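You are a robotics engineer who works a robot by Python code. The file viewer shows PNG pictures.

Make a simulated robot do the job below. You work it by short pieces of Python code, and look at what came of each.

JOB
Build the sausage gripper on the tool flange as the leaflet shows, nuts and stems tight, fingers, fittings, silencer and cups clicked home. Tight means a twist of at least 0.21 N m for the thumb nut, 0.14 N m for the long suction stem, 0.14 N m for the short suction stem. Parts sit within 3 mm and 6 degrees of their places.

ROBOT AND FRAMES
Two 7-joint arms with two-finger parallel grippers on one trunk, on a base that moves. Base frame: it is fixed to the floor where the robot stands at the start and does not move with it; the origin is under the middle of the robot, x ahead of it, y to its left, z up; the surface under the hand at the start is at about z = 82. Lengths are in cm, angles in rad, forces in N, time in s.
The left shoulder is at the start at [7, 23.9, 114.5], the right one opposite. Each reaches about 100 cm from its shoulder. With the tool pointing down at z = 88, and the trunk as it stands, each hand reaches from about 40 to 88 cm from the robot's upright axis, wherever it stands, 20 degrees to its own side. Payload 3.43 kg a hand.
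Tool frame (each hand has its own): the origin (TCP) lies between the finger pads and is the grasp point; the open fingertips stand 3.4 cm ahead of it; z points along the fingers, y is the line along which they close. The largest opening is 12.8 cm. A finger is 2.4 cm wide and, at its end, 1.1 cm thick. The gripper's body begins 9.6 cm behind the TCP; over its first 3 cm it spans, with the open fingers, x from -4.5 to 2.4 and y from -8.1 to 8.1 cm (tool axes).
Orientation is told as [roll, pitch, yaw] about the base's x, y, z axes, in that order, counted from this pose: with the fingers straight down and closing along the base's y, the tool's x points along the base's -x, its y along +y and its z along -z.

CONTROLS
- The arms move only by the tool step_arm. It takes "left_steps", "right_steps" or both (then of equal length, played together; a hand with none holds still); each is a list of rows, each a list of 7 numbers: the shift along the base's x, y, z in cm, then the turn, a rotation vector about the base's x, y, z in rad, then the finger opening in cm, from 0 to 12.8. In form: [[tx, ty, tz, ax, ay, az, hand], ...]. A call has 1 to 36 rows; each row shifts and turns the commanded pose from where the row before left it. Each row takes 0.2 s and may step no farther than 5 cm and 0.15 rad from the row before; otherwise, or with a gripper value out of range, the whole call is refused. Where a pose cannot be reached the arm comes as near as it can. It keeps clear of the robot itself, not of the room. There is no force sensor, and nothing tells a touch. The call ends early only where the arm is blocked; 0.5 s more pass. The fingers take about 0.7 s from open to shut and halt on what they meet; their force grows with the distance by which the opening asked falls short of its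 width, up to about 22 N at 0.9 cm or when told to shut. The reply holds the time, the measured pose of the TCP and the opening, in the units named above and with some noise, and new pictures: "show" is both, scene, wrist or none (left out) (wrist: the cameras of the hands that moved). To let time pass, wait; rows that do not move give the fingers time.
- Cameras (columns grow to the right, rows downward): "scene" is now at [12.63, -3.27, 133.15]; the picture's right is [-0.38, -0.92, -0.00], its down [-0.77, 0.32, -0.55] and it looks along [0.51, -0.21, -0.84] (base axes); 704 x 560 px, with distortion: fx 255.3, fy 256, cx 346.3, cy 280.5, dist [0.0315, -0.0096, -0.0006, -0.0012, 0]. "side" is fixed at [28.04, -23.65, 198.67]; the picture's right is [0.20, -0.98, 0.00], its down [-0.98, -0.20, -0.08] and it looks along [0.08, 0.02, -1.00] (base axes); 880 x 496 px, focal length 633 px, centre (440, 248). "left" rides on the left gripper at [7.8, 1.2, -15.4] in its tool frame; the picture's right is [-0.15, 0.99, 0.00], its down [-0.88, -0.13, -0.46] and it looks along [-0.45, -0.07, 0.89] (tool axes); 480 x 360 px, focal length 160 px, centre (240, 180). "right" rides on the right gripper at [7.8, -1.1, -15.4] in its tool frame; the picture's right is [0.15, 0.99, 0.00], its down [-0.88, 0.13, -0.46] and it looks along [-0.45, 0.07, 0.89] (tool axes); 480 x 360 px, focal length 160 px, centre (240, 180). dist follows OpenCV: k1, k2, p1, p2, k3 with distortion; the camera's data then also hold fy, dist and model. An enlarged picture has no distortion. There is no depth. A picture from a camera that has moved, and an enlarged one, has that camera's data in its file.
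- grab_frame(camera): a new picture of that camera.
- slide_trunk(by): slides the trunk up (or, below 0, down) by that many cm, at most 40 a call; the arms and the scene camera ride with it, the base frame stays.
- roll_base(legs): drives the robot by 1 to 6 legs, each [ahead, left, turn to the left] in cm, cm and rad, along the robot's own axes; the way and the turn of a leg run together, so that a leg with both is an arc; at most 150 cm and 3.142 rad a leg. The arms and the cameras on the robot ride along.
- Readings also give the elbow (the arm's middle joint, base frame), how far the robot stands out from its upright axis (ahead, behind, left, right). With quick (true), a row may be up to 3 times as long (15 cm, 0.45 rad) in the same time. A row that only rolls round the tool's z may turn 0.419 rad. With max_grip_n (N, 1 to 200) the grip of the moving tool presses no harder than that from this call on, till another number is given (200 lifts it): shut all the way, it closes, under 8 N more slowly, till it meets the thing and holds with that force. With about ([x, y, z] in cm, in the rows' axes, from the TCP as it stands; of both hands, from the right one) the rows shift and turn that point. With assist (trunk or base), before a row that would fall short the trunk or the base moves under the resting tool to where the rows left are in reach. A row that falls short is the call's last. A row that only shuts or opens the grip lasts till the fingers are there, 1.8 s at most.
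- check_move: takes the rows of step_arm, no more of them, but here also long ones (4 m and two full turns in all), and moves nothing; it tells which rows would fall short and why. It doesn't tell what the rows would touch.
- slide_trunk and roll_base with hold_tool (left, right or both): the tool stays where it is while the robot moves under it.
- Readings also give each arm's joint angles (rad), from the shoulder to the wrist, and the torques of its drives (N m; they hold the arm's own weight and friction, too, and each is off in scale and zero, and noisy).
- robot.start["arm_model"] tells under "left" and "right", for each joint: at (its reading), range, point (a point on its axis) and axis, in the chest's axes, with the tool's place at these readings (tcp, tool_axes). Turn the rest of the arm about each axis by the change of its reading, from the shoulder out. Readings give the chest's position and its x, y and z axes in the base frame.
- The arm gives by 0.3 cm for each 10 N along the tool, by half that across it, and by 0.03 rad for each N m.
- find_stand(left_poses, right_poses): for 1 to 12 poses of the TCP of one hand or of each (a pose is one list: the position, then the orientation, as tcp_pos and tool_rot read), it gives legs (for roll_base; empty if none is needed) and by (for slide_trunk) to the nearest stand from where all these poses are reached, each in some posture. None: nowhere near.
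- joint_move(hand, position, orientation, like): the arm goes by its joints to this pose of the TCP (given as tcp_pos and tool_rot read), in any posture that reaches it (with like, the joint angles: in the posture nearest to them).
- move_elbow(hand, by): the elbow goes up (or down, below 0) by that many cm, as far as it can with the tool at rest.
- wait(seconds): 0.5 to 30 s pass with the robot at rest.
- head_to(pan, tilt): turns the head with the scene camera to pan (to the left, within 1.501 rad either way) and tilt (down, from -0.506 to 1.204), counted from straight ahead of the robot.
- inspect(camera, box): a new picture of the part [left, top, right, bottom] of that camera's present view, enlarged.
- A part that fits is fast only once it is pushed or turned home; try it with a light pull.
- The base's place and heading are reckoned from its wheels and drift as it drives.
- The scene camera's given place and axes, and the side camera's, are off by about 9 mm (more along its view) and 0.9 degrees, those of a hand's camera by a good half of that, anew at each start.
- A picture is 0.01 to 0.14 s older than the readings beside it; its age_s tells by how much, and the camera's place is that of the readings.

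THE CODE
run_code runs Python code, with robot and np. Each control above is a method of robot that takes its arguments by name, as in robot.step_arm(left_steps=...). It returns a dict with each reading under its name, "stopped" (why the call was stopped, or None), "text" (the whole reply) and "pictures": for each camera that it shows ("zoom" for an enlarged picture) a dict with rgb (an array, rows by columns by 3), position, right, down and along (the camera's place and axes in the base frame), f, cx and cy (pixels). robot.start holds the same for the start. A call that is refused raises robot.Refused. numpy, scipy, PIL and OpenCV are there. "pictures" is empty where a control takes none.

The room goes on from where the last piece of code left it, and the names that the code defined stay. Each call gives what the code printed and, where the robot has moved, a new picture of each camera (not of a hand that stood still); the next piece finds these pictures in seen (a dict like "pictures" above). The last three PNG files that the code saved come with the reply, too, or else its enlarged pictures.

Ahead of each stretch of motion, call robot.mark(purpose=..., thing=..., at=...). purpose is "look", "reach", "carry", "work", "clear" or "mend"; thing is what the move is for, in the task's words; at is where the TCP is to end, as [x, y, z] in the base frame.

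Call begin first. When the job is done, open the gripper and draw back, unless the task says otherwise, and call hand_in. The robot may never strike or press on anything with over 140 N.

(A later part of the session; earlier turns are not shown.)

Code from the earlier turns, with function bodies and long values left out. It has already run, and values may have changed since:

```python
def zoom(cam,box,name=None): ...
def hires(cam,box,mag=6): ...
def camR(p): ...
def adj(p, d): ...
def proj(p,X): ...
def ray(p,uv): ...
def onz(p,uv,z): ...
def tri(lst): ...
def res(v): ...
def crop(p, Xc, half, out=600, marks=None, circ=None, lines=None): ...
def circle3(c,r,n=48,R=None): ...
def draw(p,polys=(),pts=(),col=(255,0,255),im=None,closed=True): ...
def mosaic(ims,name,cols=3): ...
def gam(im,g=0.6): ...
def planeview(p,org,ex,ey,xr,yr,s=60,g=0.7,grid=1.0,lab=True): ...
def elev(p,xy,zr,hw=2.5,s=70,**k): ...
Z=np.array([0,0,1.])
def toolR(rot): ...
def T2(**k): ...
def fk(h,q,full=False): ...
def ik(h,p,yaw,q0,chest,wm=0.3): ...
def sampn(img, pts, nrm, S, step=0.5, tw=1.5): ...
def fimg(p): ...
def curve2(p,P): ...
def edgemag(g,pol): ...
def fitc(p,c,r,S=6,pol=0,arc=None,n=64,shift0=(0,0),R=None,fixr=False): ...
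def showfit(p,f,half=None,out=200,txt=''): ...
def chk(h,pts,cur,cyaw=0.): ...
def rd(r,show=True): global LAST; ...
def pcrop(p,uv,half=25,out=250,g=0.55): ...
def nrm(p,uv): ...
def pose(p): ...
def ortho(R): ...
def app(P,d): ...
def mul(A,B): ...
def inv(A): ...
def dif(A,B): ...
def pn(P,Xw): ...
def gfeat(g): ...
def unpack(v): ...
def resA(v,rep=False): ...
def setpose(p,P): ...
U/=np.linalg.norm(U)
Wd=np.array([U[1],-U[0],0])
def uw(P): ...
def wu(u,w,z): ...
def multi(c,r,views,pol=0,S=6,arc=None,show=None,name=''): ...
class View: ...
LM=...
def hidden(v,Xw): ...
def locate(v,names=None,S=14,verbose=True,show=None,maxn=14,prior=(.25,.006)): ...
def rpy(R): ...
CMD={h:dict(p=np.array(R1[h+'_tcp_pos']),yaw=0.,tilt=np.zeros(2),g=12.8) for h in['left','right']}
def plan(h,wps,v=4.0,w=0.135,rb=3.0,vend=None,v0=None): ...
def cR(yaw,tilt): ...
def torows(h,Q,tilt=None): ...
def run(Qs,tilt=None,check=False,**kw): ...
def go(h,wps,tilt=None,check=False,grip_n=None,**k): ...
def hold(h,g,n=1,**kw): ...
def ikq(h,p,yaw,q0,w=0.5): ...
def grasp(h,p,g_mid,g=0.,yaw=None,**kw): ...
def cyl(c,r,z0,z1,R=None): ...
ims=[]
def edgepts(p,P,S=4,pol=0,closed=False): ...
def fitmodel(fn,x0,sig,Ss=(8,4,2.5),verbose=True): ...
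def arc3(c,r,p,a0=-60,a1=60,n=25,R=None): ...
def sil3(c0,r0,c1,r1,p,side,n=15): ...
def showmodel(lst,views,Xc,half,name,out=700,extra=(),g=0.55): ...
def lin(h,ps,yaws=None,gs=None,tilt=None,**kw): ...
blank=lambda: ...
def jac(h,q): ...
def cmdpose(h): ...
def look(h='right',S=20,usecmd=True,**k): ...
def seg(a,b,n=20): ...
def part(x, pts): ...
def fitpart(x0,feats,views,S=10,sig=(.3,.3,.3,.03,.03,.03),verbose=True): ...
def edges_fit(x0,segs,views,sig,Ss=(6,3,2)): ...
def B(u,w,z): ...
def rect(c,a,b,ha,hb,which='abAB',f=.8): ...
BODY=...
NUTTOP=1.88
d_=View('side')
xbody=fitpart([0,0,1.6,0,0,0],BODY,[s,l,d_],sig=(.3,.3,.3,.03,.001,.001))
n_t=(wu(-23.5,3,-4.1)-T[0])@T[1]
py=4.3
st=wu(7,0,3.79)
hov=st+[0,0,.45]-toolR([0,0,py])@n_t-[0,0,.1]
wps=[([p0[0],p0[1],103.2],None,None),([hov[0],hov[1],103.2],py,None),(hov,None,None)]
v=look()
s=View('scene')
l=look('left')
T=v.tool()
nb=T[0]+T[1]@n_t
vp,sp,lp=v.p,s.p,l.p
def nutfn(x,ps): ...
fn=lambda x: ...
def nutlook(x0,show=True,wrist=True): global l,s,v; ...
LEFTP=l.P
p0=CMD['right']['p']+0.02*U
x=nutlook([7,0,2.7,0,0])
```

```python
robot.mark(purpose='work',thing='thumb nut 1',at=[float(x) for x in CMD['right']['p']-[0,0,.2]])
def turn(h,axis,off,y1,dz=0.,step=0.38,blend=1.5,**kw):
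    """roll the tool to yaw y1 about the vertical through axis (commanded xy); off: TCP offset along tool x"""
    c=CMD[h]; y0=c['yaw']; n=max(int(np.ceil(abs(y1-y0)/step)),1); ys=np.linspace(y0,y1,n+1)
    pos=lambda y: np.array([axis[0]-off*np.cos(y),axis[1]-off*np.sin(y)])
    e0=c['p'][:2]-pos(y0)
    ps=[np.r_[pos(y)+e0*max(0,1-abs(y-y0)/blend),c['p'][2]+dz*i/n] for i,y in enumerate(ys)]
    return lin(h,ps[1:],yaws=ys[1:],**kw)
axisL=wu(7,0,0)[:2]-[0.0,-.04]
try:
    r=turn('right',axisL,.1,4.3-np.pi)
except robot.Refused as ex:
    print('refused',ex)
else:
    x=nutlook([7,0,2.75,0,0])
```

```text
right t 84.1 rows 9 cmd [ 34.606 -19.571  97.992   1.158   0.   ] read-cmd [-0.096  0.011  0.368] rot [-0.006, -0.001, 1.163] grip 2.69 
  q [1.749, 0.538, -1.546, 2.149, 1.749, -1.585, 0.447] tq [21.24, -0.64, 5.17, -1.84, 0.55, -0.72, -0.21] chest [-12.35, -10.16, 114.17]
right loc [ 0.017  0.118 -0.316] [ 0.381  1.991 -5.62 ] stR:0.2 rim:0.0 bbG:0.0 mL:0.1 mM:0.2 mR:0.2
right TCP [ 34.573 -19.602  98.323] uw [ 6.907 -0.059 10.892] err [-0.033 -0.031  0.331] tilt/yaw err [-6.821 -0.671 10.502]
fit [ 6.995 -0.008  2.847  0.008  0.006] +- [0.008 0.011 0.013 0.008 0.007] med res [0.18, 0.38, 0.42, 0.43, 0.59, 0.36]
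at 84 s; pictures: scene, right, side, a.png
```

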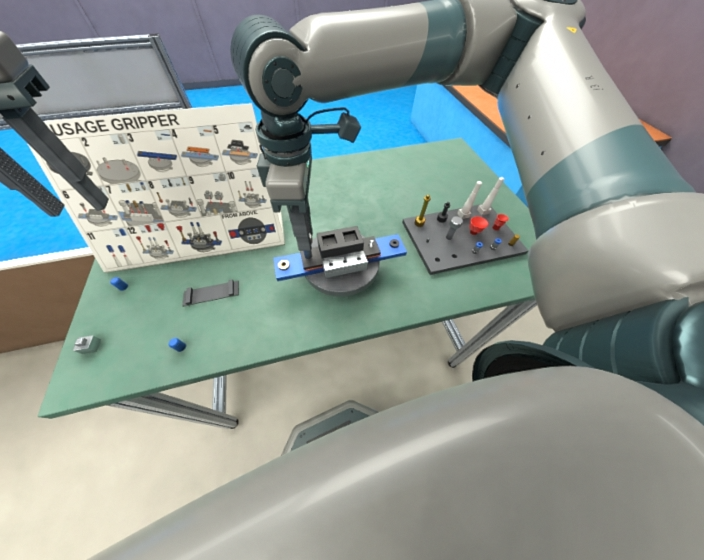

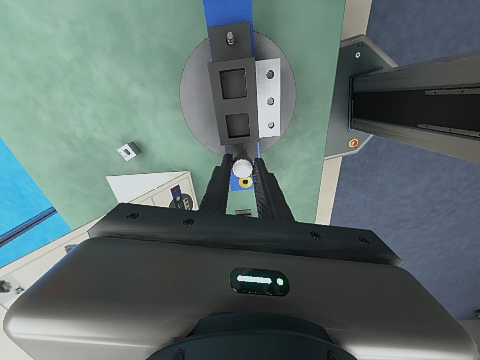

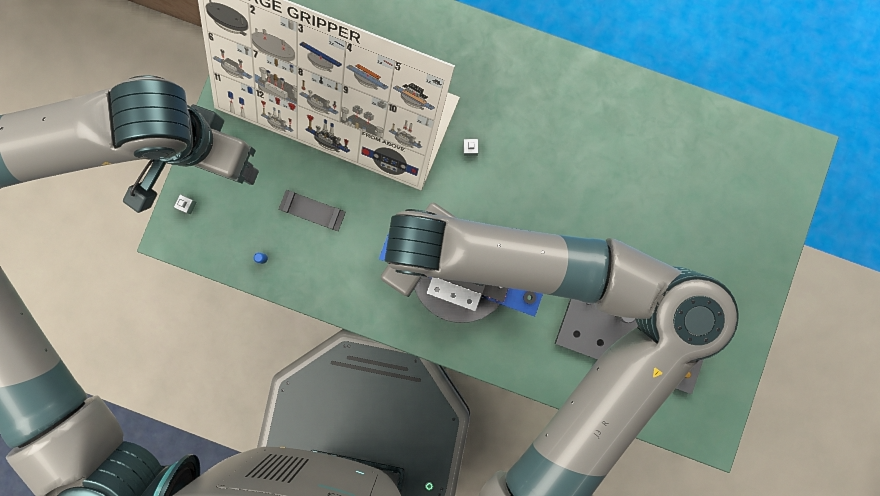

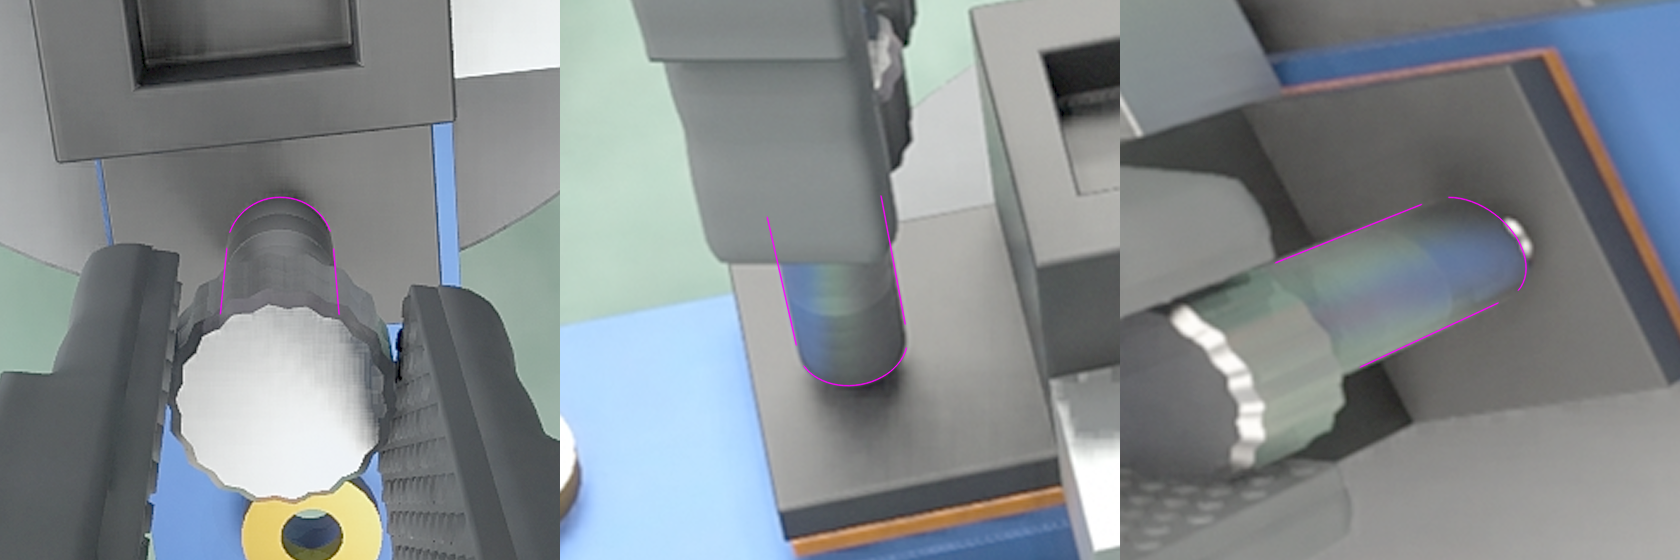

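```python
PITCH=.125
def restroke(axis,yhi,y1,z0,gopen,pitch=PITCH,step=0.40,**kw):
    """open, wind back to yhi, shut, turn clockwise to y1"""
    c=CMD['right']; p=c['p']; Q=[np.r_[p,c['yaw'],c['g']],np.r_[p,c['yaw'],gopen]]
    n=int(np.ceil((yhi-c['yaw'])/step)); pa=np.r_[axis,z0]
    for i in range(1,n+1): Q.append(np.r_[p+(pa-p)*min(1,i/4),c['yaw']+(yhi-c['yaw'])*i/n,gopen])
    Q.append(np.r_[pa,yhi,0.])
    n=int(np.ceil((yhi-y1)/step))
    for i in range(1,n+1): Q.append(np.r_[pa-[0,0,pitch*(yhi-y1)*i/n/2/np.pi],yhi+(y1-yhi)*i/n,0.])
    return run({'right':np.array(Q)},**kw)
r=turn('right',axisL,.1,-1.2,dz=0.05)
turned=4.3+1.2
for k in range(2):
    r=restroke(axisL,4.4,-1.2,98.1,3.8); turned+=5.6
x=nutlook([7,0,2.9-turned*PITCH/2/np.pi,0,0]); print(turned,2.9-turned*PITCH/2/np.pi)
```

```text
right t 86.1 rows 7 cmd [ 34.61  -19.386  98.042  -1.2     0.   ] read-cmd [-0.06  -0.154  0.188] rot [0.0, -0.009, -1.197] grip 2.69 
  q [1.876, 0.522, -1.703, 2.142, 1.798, -1.457, 2.782] tq [21.42, -2.56, 6.2, -1.79, 0.92, -0.1, -0.21] chest [-12.3, -10.21, 114.18]
right t 93.8 rows 30 cmd [ 34.646 -19.48   97.989  -1.2     0.   ] read-cmd [-0.106 -0.11   0.151] rot [0.0, -0.008, -1.197] grip 2.65 
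  q [1.876, 0.525, -1.705, 2.142, 1.798, -1.457, 2.784] tq [21.41, -2.8, 6.08, -1.91, 0.98, -0.03, -0.18] chest [-12.23, -10.19, 114.05]
right t 101.2 rows 30 cmd [ 34.646 -19.48   97.989  -1.2     0.   ] read-cmd [-0.126 -0.07   0.121] rot [0.004, -0.006, -1.203] grip 2.64 
  q [1.857, 0.529, -1.688, 2.149, 1.782, -1.466, 2.794] tq [21.39, -1.47, 5.63, -0.77, 1.34, -0.44, -0.21] chest [-12.26, -10.12, 114.3]
right loc [-0.108  0.042 -0.087] [ 1.108  3.858 -5.735] rim:0.3 bbG:0.0 mL:0.1 mM:0.1 mR:0.0
right TCP [ 34.628 -19.48   98.077] uw [ 7.036 -0.025 10.646] err [-0.019 -0.     0.088] tilt/yaw err [ 4.644 -4.793  3.862]
fit [ 6.999  0.01   2.519 -0.001 -0.002] +- [0.009 0.011 0.017 0.005 0.007] med res [0.43, 0.43, 0.2, 0.24, 0.37, 0.28]
16.7 2.5677640562956685
at 101 s; pictures: scene, right, side, a.png
```

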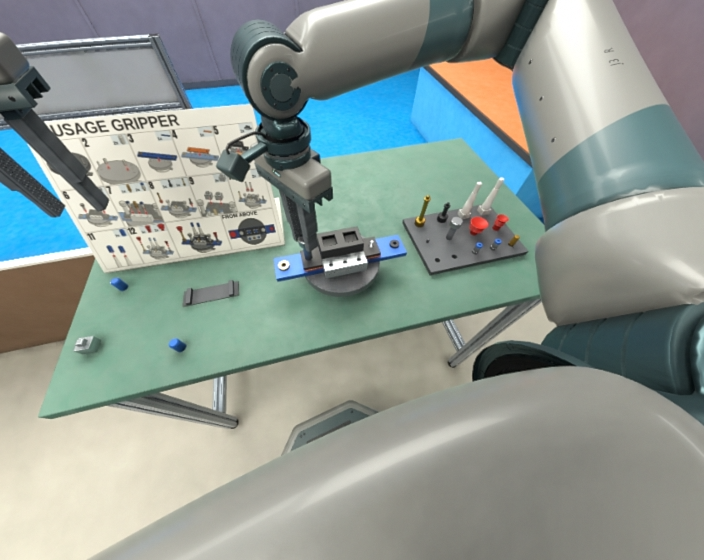

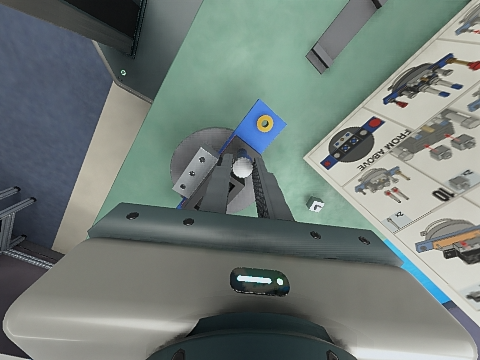

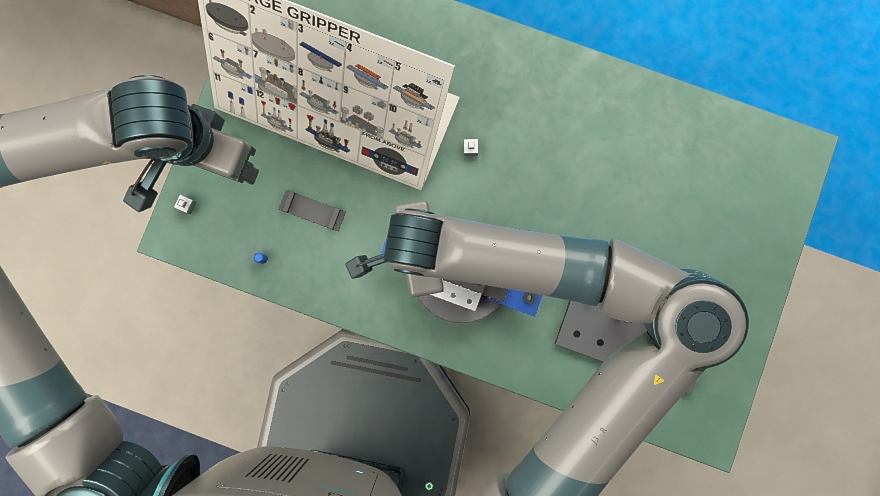

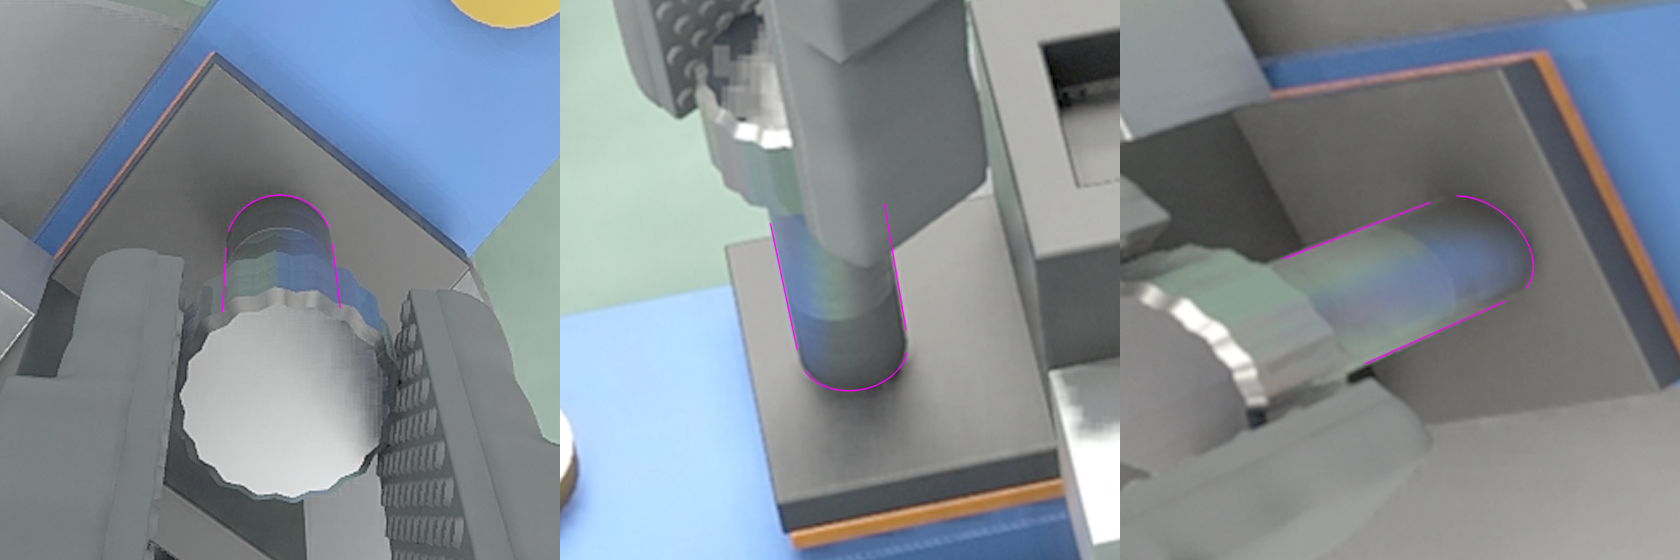

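```python
r=restroke(axisL,4.4,0.4,98.05,3.8); turned+=4.0
def tq7(): return LAST['right_joint torques'][6]
def yerr(): return (LAST['right_tool_rot'][2]-CMD['right']['yaw']+np.pi)%(2*np.pi)-np.pi
while tq7()<-0.08 and CMD['right']['yaw']>-1.1:
    r=turn('right',axisL,0,CMD['right']['yaw']-0.4,dz=-.008,step=.41); turned+=.4
    print('>>',turned,tq7(),yerr())
x=nutlook([7,0,2.42,0,0])
```

```text
right t 107.9 rows 26 cmd [ 34.646 -19.48   97.97    0.4     0.   ] read-cmd [-0.016  0.01  -0.02 ] rot [-0.009, -0.005, 0.403] grip 2.7 
  q [1.777, 0.532, -1.588, 2.147, 1.754, -1.553, 1.204] tq [21.99, -1.65, 6.08, -2.67, 0.45, -0.45, -0.2] chest [-12.3, -10.17, 114.24]
right t 108.6 rows 1 cmd [ 34.646 -19.48   97.962   0.      0.   ] read-cmd [-0.016  0.02  -0.022] rot [-0.008, -0.007, 0.0] grip 2.7 
  q [1.792, 0.532, -1.609, 2.147, 1.759, -1.538, 1.606] tq [22.21, -1.13, 6.54, -2.38, 0.27, -0.22, -0.19] chest [-12.29, -10.17, 114.24]
>> 21.099999999999998 -0.19 -4.440892098500626e-16
right t 109.4 rows 1 cmd [ 34.646 -19.48   97.954  -0.4     0.   ] read-cmd [-0.016  0.03  -0.024] rot [-0.005, -0.008, -0.395] grip 2.7 
  q [1.808, 0.531, -1.628, 2.145, 1.766, -1.52, 1.997] tq [20.82, -0.97, 5.37, -1.89, 0.47, -0.26, -0.2] chest [-12.3, -10.16, 114.24]
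>> 21.499999999999996 -0.2 0.004999999999999893
right t 110.2 rows 1 cmd [ 34.646 -19.48   97.946  -0.8     0.   ] read-cmd [ 0.004  0.03  -0.026] rot [-0.004, -0.007, -0.801] grip 2.7 
  q [1.836, 0.529, -1.665, 2.143, 1.78, -1.489, 2.393] tq [21.76, -0.85, 6.12, -2.07, 0.48, -0.29, -0.19] chest [-12.28, -10.17, 114.28]
>> 21.899999999999995 -0.19 -0.001000000000000334
right t 111.1 rows 1 cmd [ 34.646 -19.48   97.938  -1.2     0.   ] read-cmd [ 0.004  0.04  -0.038] rot [0.001, -0.009, -1.202] grip 2.7 
  q [1.855, 0.525, -1.688, 2.143, 1.784, -1.47, 2.791] tq [21.57, -1.77, 5.93, -2.64, 0.49, -0.26, -0.2] chest [-12.29, -10.18, 114.28]
>> 22.299999999999994 -0.2 -0.002000000000000224
right loc [-0.101  0.027 -0.069] [ 1.81   4.256 -4.96 ] rim:0.2 bbG:0.0 mL:0.1 mM:0.0 mR:0.0
right TCP [ 34.633 -19.459  97.999] uw [ 7.058 -0.023 10.568] err [-0.013  0.021  0.06 ] tilt/yaw err [ 2.234 -6.983  4.346]
fit [ 7.     0.005  2.435 -0.003  0.002] +- [0.007 0.008 0.011 0.005 0.005] med res [0.14, 0.42, 0.19, 0.1, 0.44, 0.27]
at 111 s; pictures: scene, side, a.png
```

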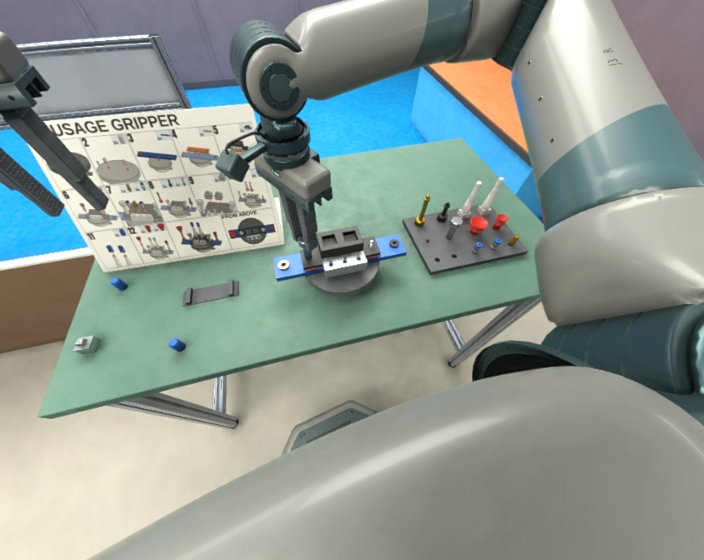

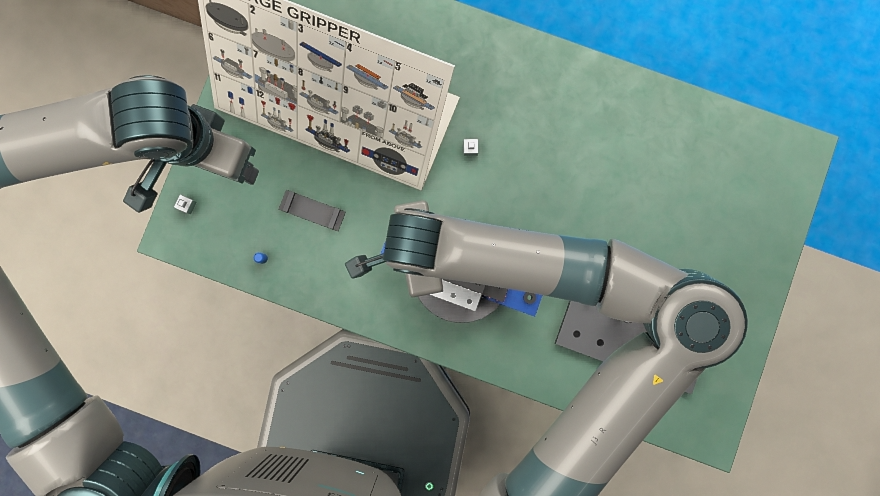

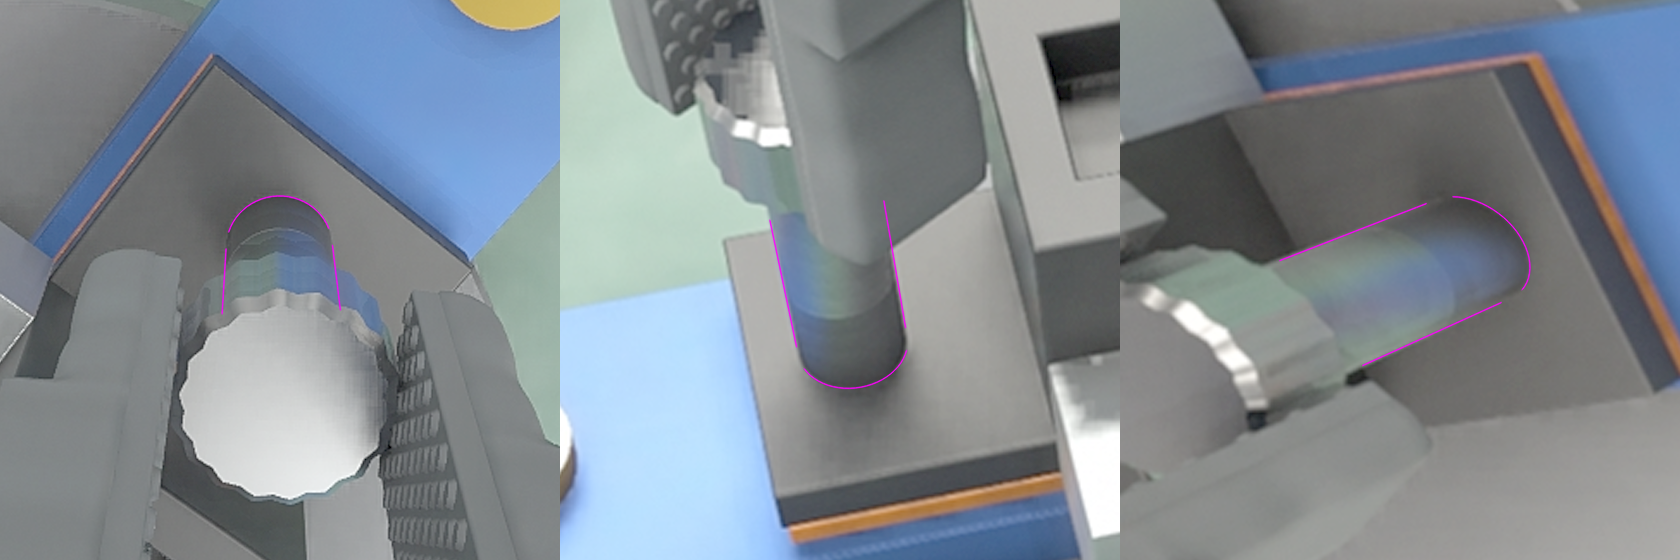

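```python
r=restroke(axisL,4.4,2.4,97.98,3.8); turned+=2.0
while tq7()<0.08 and CMD['right']['yaw']>-1.0:
    st_=0.4 if tq7()<-.13 else 0.15
    r=turn('right',axisL,0,CMD['right']['yaw']-st_,dz=-.004,step=.41); turned+=st_
    print('>>',turned,tq7(),yerr())
x=nutlook([7,0,2.40,0,0])
```

```text
right t 117.0 rows 22 cmd [ 34.646 -19.48   97.94    2.4     0.   ] read-cmd [-0.166  0.01   0.14 ] rot [0.0, 0.007, 2.401] grip 2.69 
  q [1.672, 0.529, -1.47, 2.147, 1.719, -1.655, -0.775] tq [20.77, -1.16, 5.29, -1.44, 0.56, -0.26, -0.18] chest [-12.22, -10.12, 114.44]
right t 117.9 rows 1 cmd [ 34.646 -19.48   97.936   2.      0.   ] read-cmd [-0.136  0.02   0.134] rot [-0.005, 0.004, 1.997] grip 2.69 
  q [1.682, 0.532, -1.482, 2.149, 1.721, -1.641, -0.374] tq [20.81, -0.98, 4.61, -1.46, 0.79, -0.84, -0.21] chest [-12.2, -10.08, 114.44]
>> 24.699999999999992 -0.21 -0.0030000000000001137
right t 118.7 rows 1 cmd [ 34.646 -19.48   97.932   1.6     0.   ] read-cmd [-0.106  0.07   0.008] rot [-0.003, 0.003, 1.605] grip 2.69 
  q [1.71, 0.532, -1.511, 2.143, 1.735, -1.616, 0.012] tq [21.19, 0.41, 4.83, -2.12, 0.38, -0.91, -0.12] chest [-12.35, -10.19, 114.21]
>> 25.09999999999999 -0.12 0.004999999999999893
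right t 119.5 rows 1 cmd [ 34.646 -19.48   97.928   1.45    0.   ] read-cmd [-0.096  0.07   0.012] rot [-0.004, 0.002, 1.454] grip 2.69 
  q [1.716, 0.532, -1.518, 2.145, 1.737, -1.611, 0.162] tq [20.77, -0.27, 4.88, -1.44, 0.84, -0.74, -0.05] chest [-12.32, -10.2, 114.21]
>> 25.24999999999999 -0.05 0.0039999999999995595
right t 120.2 rows 1 cmd [ 34.646 -19.48   97.924   1.3     0.   ] read-cmd [-0.026  0.01  -0.004] rot [-0.004, -0.002, 1.302] grip 2.62 
  q [1.721, 0.534, -1.524, 2.145, 1.738, -1.606, 0.312] tq [21.48, -0.97, 5.62, -1.72, 0.82, -0.34, -0.12] chest [-12.31, -10.24, 114.21]
>> 25.399999999999988 -0.12 0.0019999999999997797
right t 120.9 rows 1 cmd [ 34.646 -19.48   97.92    1.15    0.   ] read-cmd [-0.036  0.02  -0.   ] rot [-0.009, 0.001, 1.159] grip 2.62 
  q [1.728, 0.532, -1.531, 2.149, 1.738, -1.602, 0.459] tq [21.45, -1.1, 5.86, -1.6, 1.27, -0.16, 0.07] chest [-12.24, -10.12, 114.2]
>> 25.549999999999986 0.07 0.008999999999999453
right t 121.8 rows 1 cmd [ 34.646 -19.48   97.916   1.      0.   ] read-cmd [-0.016  0.06  -0.006] rot [-0.009, -0.002, 1.013] grip 2.62 
  q [1.731, 0.532, -1.536, 2.147, 1.738, -1.595, 0.604] tq [19.73, -1.6, 5.73, -1.64, 0.98, 0.1, 0.09] chest [-12.27, -10.12, 114.21]
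>> 25.699999999999985 0.09 0.012999999999999456
right loc [-0.019  0.087 -0.072] [ 4.319  3.761 -1.705] stR:0.2 rim:0.2 bbG:0.0 mL:0.1 mM:0.1 mR:0.2
right TCP [ 34.623 -19.484  97.988] uw [ 7.032 -0.029 10.557] err [-0.024 -0.004  0.072] tilt/yaw err [-7.038  2.67  16.171]
fit [ 6.998 -0.002  2.394  0.005  0.006] +- [0.007 0.008 0.011 0.005 0.005] med res [0.12, 0.14, 0.35, 0.06, 0.45, 0.2]
at 122 s; pictures: scene, right, side, a.png
```

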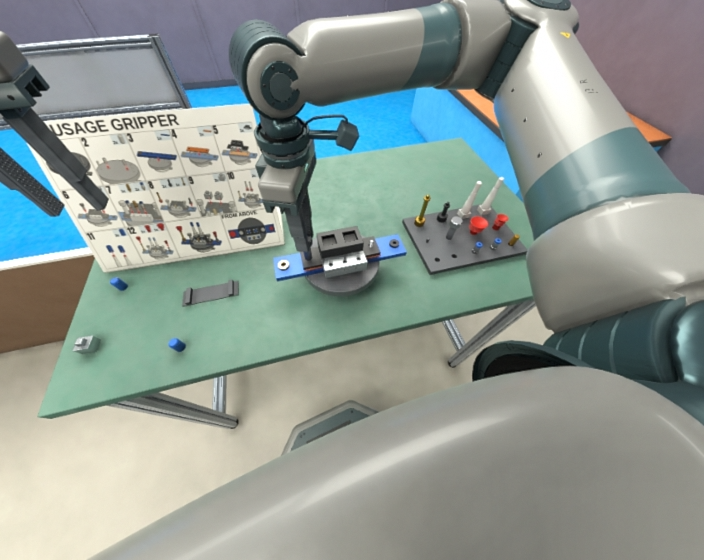

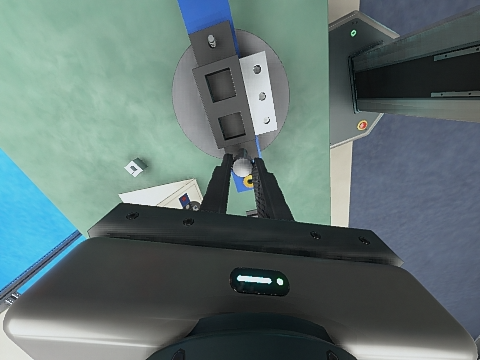

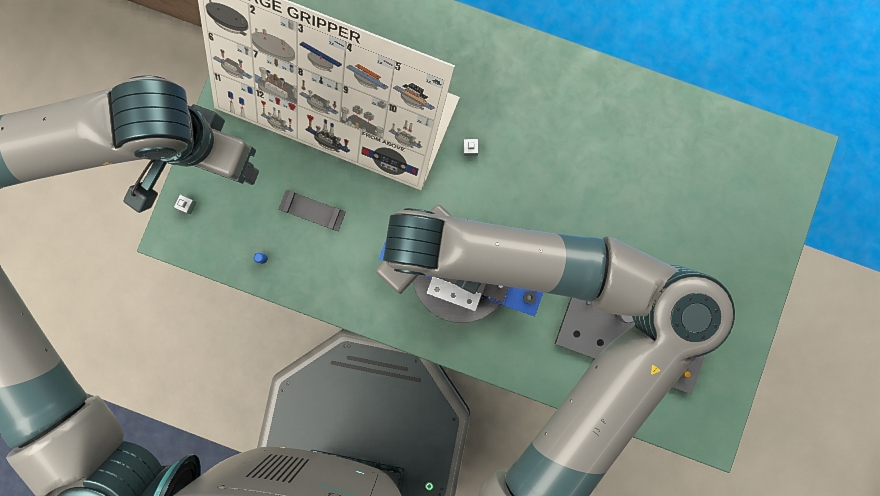

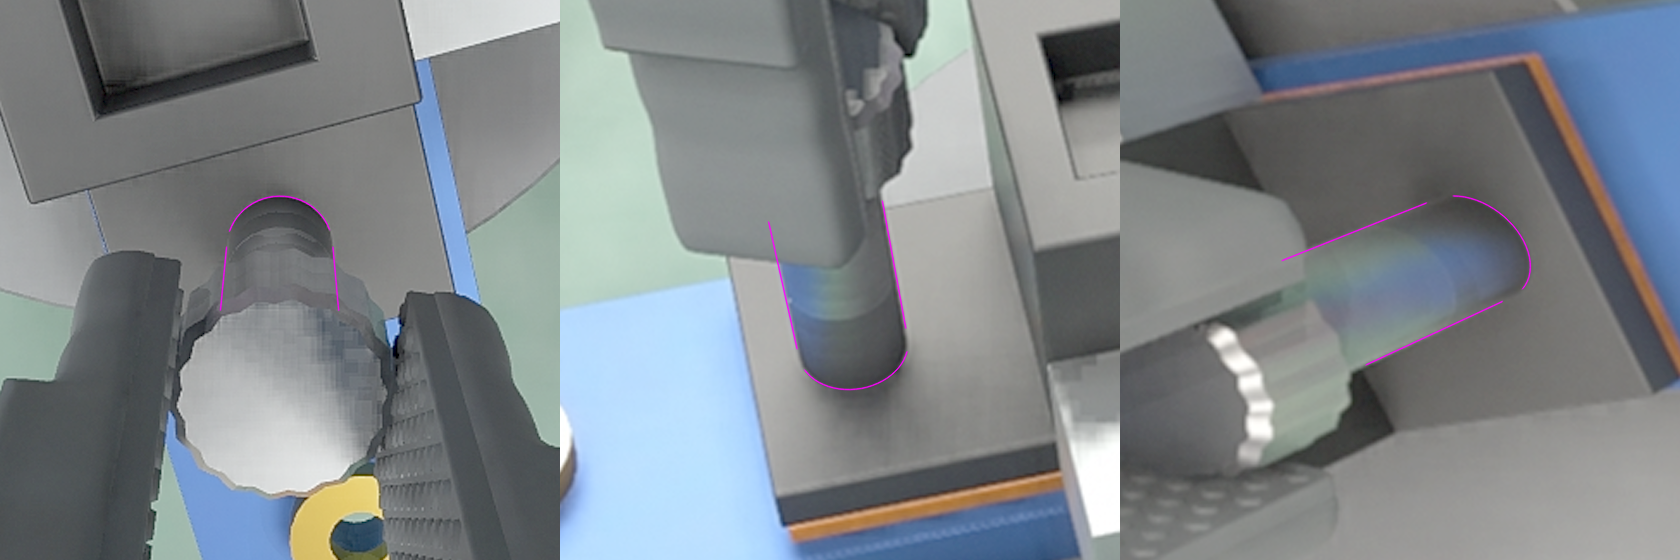

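```python
r=turn('right',axisL,0,CMD['right']['yaw']-0.15,step=.41); turned+=.15
print('>>',turned,tq7(),yerr())
```

```text
right t 122.6 rows 1 cmd [ 34.646 -19.48   97.916   0.85    0.   ] read-cmd [-0.066  0.1    0.024] rot [-0.01, -0.005, 0.865] grip 2.64 
  q [1.737, 0.532, -1.543, 2.149, 1.738, -1.59, 0.752] tq [21.42, -1.89, 5.94, -1.19, 1.34, -0.04, 0.12] chest [-12.22, -10.13, 114.2]
>> 25.849999999999984 0.12 0.01499999999999968
at 123 s; pictures: scene, right, side
```

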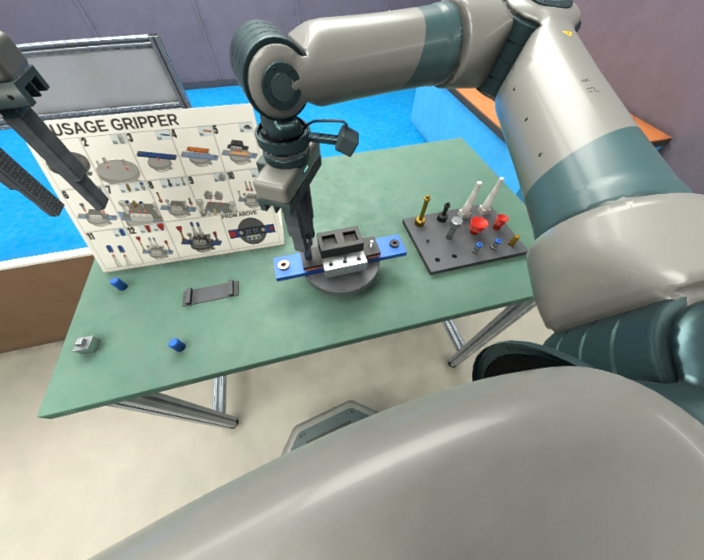

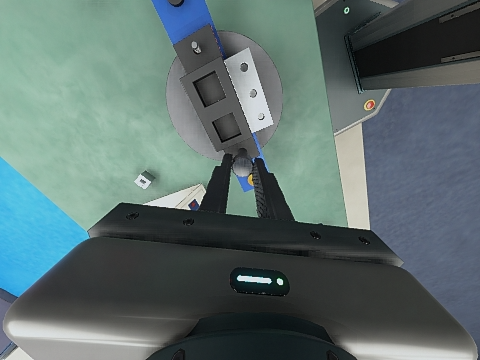

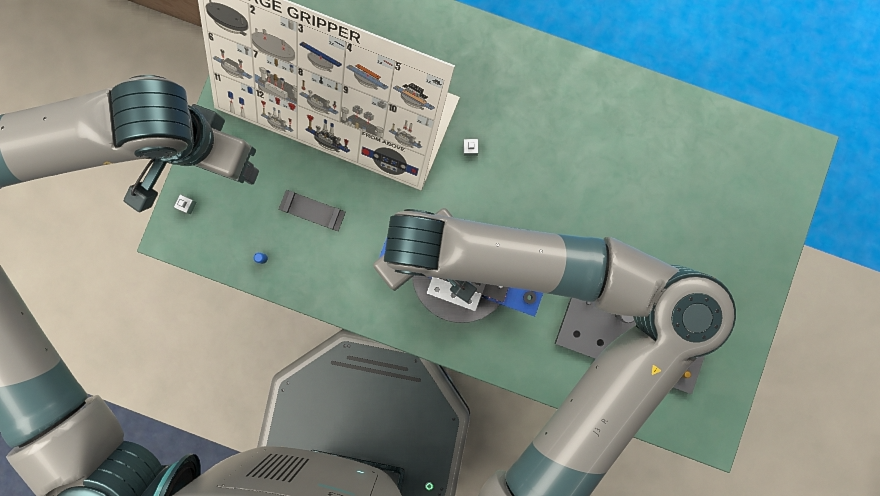

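```python
p0=CMD['right']['p']
robot.mark(purpose='clear',thing='thumb nut 1',at=[float(x) for x in p0+[0,0,3]])
r=hold('right',4.2)
LM.pop('stL')
g=wu(-29.5,3,NUTTOP-1.35+3.4)
robot.mark(purpose='reach',thing='thumb nut 2',at=[float(x) for x in g])
e=np.array([0.02,0,.05])
wps=[([p0[0],p0[1],102],None,None),(np.r_[g[:2]-e[:2],99.5],2.98,4.4),(g-e,None,None)]
go('right',wps,rb=[1.5,3],vend=0.5,w=.25,check=True)
r=go('right',wps,rb=[1.5,3],vend=0.5,w=.25)
v=look(); print('to goal',g-v.tool()[0])
s=View('scene'); locate(s,verbose=False); l=look('left'); d_=View('side')
xbody=fitpart(xbody,BODY,[s,l,d_],sig=(.3,.3,.3,.03,.001,.001))
ims=[]; nt=wu(7,0,8.37)
for x_ in (s,l,d_): x_.around(nt,2.5)
c,r_=multi(nt,1.22,[s.p,l.p,d_.p],S=4,show=ims,name='nutL'); mosaic(ims,'a.png')
```

```text
right t 123.3 rows 1 cmd [ 34.646 -19.48   97.916   0.85    4.2  ] read-cmd [-0.116 -0.09   0.174] rot [-0.006, -0.002, 0.855] grip 4.17 
  q [1.737, 0.532, -1.543, 2.149, 1.74, -1.59, 0.763] tq [21.22, -1.04, 6.44, -2.94, 0.2, -0.24, -0.19] chest [-12.29, -10.12, 114.2]
right 15 rows: every row is in reach
Traceback (most recent call last):
  File "code61", line 11, in <module>
    r=go('right',wps,rb=[1.5,3],vend=0.5,w=.25)
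  File "code24", line 129, in go
    return run({h:plan(h,wps,**k)},None if tilt is None else {h:tilt},check,**kw)
  File "code24", line 120, in run
    r=rd(robot.step_arm(**{h+'_steps':rows[h][i:i+m] for h in rows},**kw),False)
         ~~~~~~~~~~~~~~^^^^^^^^^^^^^^^^^^^^^^^^^^^^^^^^^^^^^^^^^^^^^^^^^^
Refused: row 3 steps farther than a row can; nothing moved
at 123 s; pictures: scene, right, side
```

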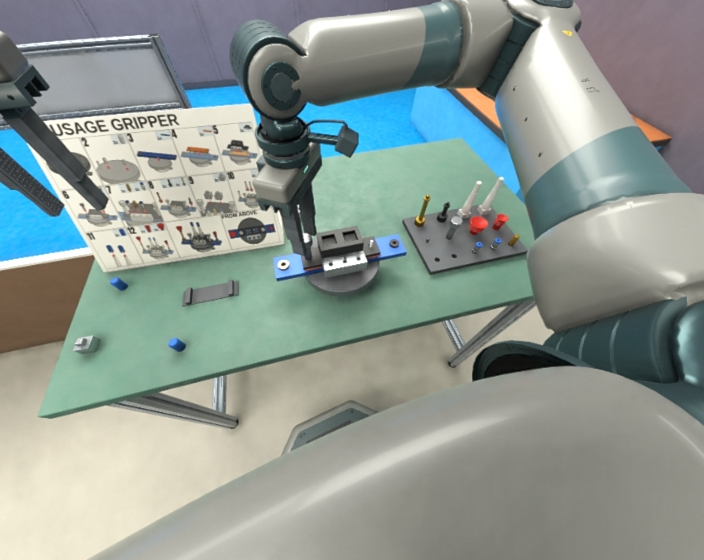

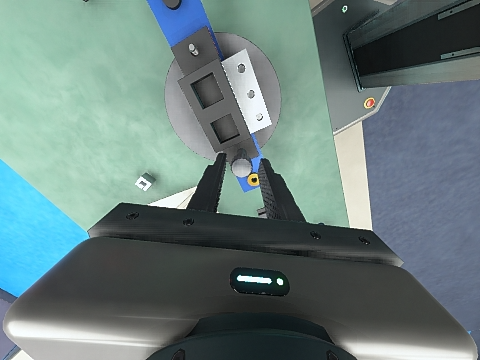

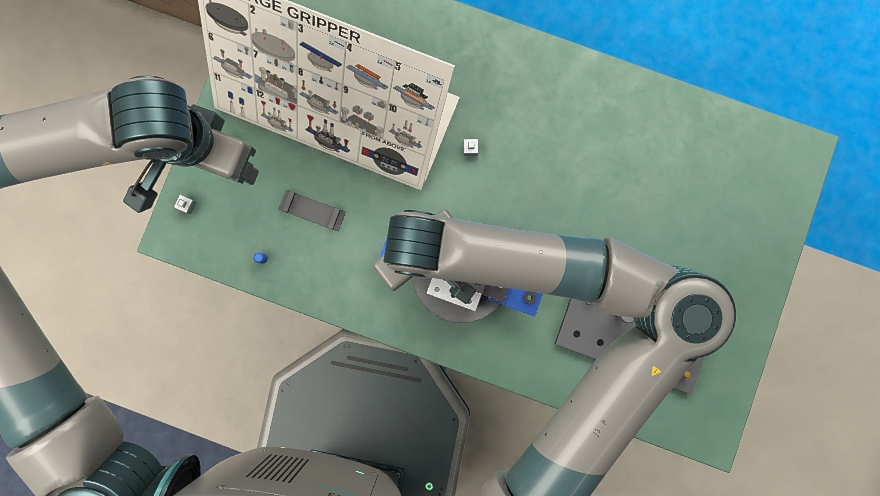

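```python
r=go('right',wps,rb=[1.5,3],vend=0.5,w=.145)
v=look(); print('to goal',g-v.tool()[0])
s=View('scene'); locate(s,verbose=False); l=look('left'); d_=View('side')
xbody=fitpart(xbody,BODY,[s,l,d_],sig=(.3,.3,.3,.03,.001,.001))
ims=[]; nt=wu(7,0,8.37)
for x_ in (s,l,d_): x_.around(nt,2.5)
c,r_=multi(nt,1.22,[s.p,l.p,d_.p],S=4,show=ims,name='nutL'); mosaic(ims,'a.png')
```

```text
right t 128.7 rows 21 cmd [ 31.829 -56.036  91.311   2.98    4.4  ] read-cmd [ 0.031 -0.294  0.159] rot [0.006, 0.007, 2.985] grip 4.35 
  q [1.435, 1.412, -1.393, 2.145, 1.564, -1.616, -2.257] tq [12.3, 1.42, 6.66, -1.05, 0.1, -0.24, -0.18] chest [-12.45, -10.47, 114.36]
right loc [ 0.251  0.008 -0.121] [-1.252  1.836  0.762] stR:0.5 fit1:0.5 cupB:0.1 cupS:0.6 stemK:0.6 rim:0.6 rh2:0.2 bbK:0.2 mR:0.2
right TCP [ 31.88  -56.32   91.433] uw [-29.776   3.076   4.003] err [ 0.052 -0.284  0.123] tilt/yaw err [8.136 6.033 5.149]
to goal [-0.032  0.284 -0.073]
left loc [ 0.168  0.181 -0.068] [ 3.795  0.055 -0.542] capA:0.7 capB:0.4 stemK:0.2 rh1:0.1 rh2:0.1 bbG:0.1 bbK:0.5 mL:0.1 mM:0.1 mR:0.1
left TCP [ 40.897   9.191 111.132] uw [36.337  1.641 23.701] err [-0.103  0.191  0.132] tilt/yaw err [4.343 0.784 0.986]
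part [0.052 0.076 1.568] [ 1.219  0.033 -0.104] +- [0.01  0.005 0.01  1.873 1.    0.956] 
   sc.mL:0.1 sc.mM:0.1 sc.mR:0.2 le.mL:0.1 le.mM:0.1 le.mR:0.0 si.mL:0.2 si.mM:0.1 si.mR:0.1
nutL [ 34.646 -19.517  95.815] r 1.221 [[0.1, -0.2], [-0.0, -0.4], [0.0, -0.3]] [ 7.003 -0.001  8.384]
at 129 s; pictures: scene, right, side, a.png
```

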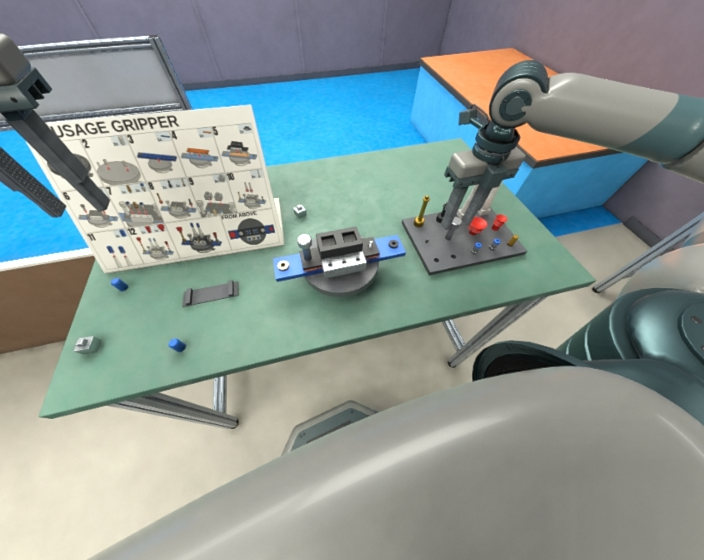

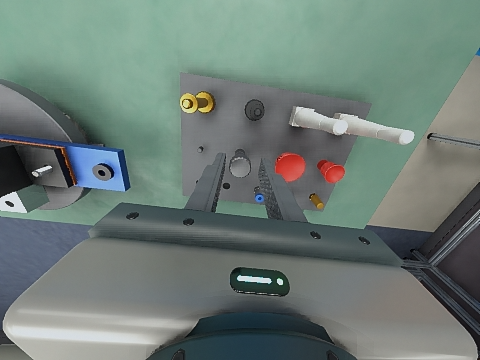

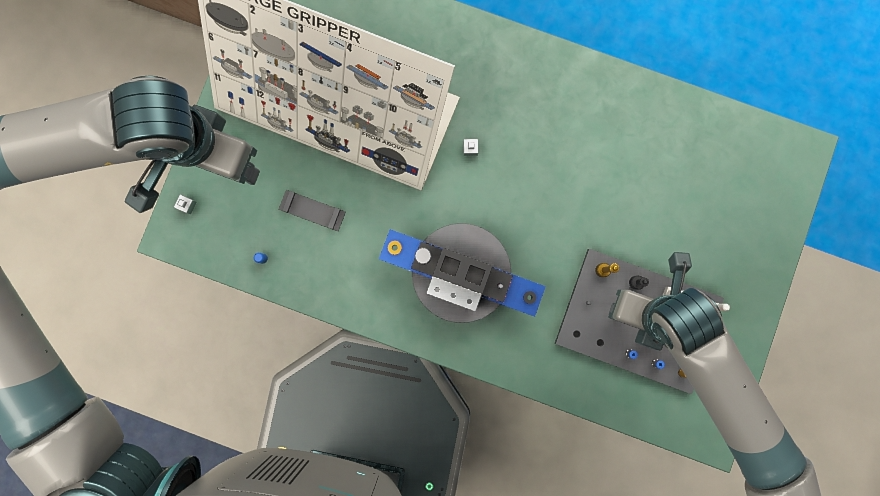

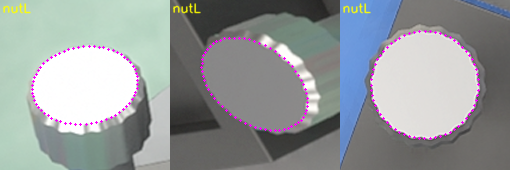

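```python
LM['nutL']=(wu(7,0,8.384),1.22,0,1.0)
r=grasp('right',CMD['right']['p']+[-.04,.24,-.06],3.6)
LM.pop('nut2')
n_t=np.array([-.05,0,8.0])
py=4.05; st=wu(-7,0,3.79)
hov=st+[0,0,.45]-toolR([0,0,py])@n_t-[0,0,.1]
robot.mark(purpose='carry',thing='thumb nut 2',at=[float(x) for x in hov-[0,0,1.4]])
p0=CMD['right']['p']
wps=[([p0[0],p0[1],101.5],None,None),([hov[0],hov[1],101.5],py,None),(hov,None,None)]
go('right',wps,rb=[5,1.3],v0=0.7,vend=0.5,check=True)
r=go('right',wps,rb=[5,1.3],v0=0.7,vend=0.5)
v=look(); s=View('scene'); locate(s,verbose=False); l=look('left'); T=v.tool()
nb=T[0]+T[1]@n_t; print(uw(nb))
for x_ in (v,s,l): x_.around(nb+[0,0,2],4)
vp,sp,lp=v.p,s.p,l.p
def nutfn2(x,ps):
    b=wu(*x[:3]); ax=Z+x[3]*U+x[4]*Wd; o=[]
    for p in ps:
        o+=[(p,arc3(b,.8,p,-70,70))]+[(p,sil3(b+.2*ax,.8,b+(2.0 if p['f']<1000 else 3.0)*ax,.8,p,sd)) for sd in(1,-1)]
    return o
x=fitmodel(lambda x:nutfn2(x,(sp,vp)),[*uw(nb)-[0,0,.03],0,0],[.2,.2,.1,.02,.02],Ss=(6,3,2))
showmodel(nutfn2(x,(vp,sp,lp)),(v,s,l),nb+[0,0,1.5],4,'a.png',out=620,extra=[circle3(st,.3)])
```

```text
right t 129.4 rows 2 cmd [ 31.789 -55.796  91.251   2.98    0.   ] read-cmd [-0.219 -0.244  0.149] rot [0.008, 0.007, 2.984] grip 2.71 
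  q [1.433, 1.408, -1.393, 2.152, 1.56, -1.618, -2.244] tq [10.89, 0.73, 5.62, -0.27, 0.56, -0.03, -0.2] chest [-12.47, -10.47, 114.36]
right 14 rows: every row is in reach
right t 132.9 rows 14 cmd [ 32.468 -33.305  99.571   4.05    0.   ] read-cmd [ 0.122 -0.195  0.119] rot [0.006, -0.001, -2.231] grip 2.7 
  q [1.616, 0.887, -1.328, 2.281, 1.766, -1.763, -2.639] tq [18.46, -0.9, 6.18, -2.68, 0.07, -0.15, -0.23] chest [-12.28, -10.29, 114.36]
right loc [ 0.08   0.205 -0.053] [ 2.498  0.642 -0.598] rim:0.3 rh1:0.1 mL:0.1 mM:0.1 mR:0.0
right TCP [ 32.517 -33.453  99.693] uw [-7.094  0.096 12.262] err [ 0.049 -0.148  0.122] tilt/yaw err [5.955 1.514 3.016]
left loc [ 0.219  0.148 -0.081] [3.495 1.326 0.077] capA:0.6 capB:0.4 rh1:0.1 rh2:0.1 bbG:0.1 mL:0.1 mM:0.1 mR:0.2 nutL:0.4
left TCP [ 40.89   9.27 111.13] uw [36.414  1.622 23.699] err [-0.11  0.27  0.13] tilt/yaw err [3.699 0.286 1.015]
[-7.15   0.12   4.262]
fit [-7.124  0.009  4.156 -0.014  0.01 ] +- [0.006 0.006 0.013 0.007 0.007] med res [0.17, 0.58, 0.21, 0.17, 0.68, 0.19]
at 133 s; pictures: scene, right, side, a.png
```

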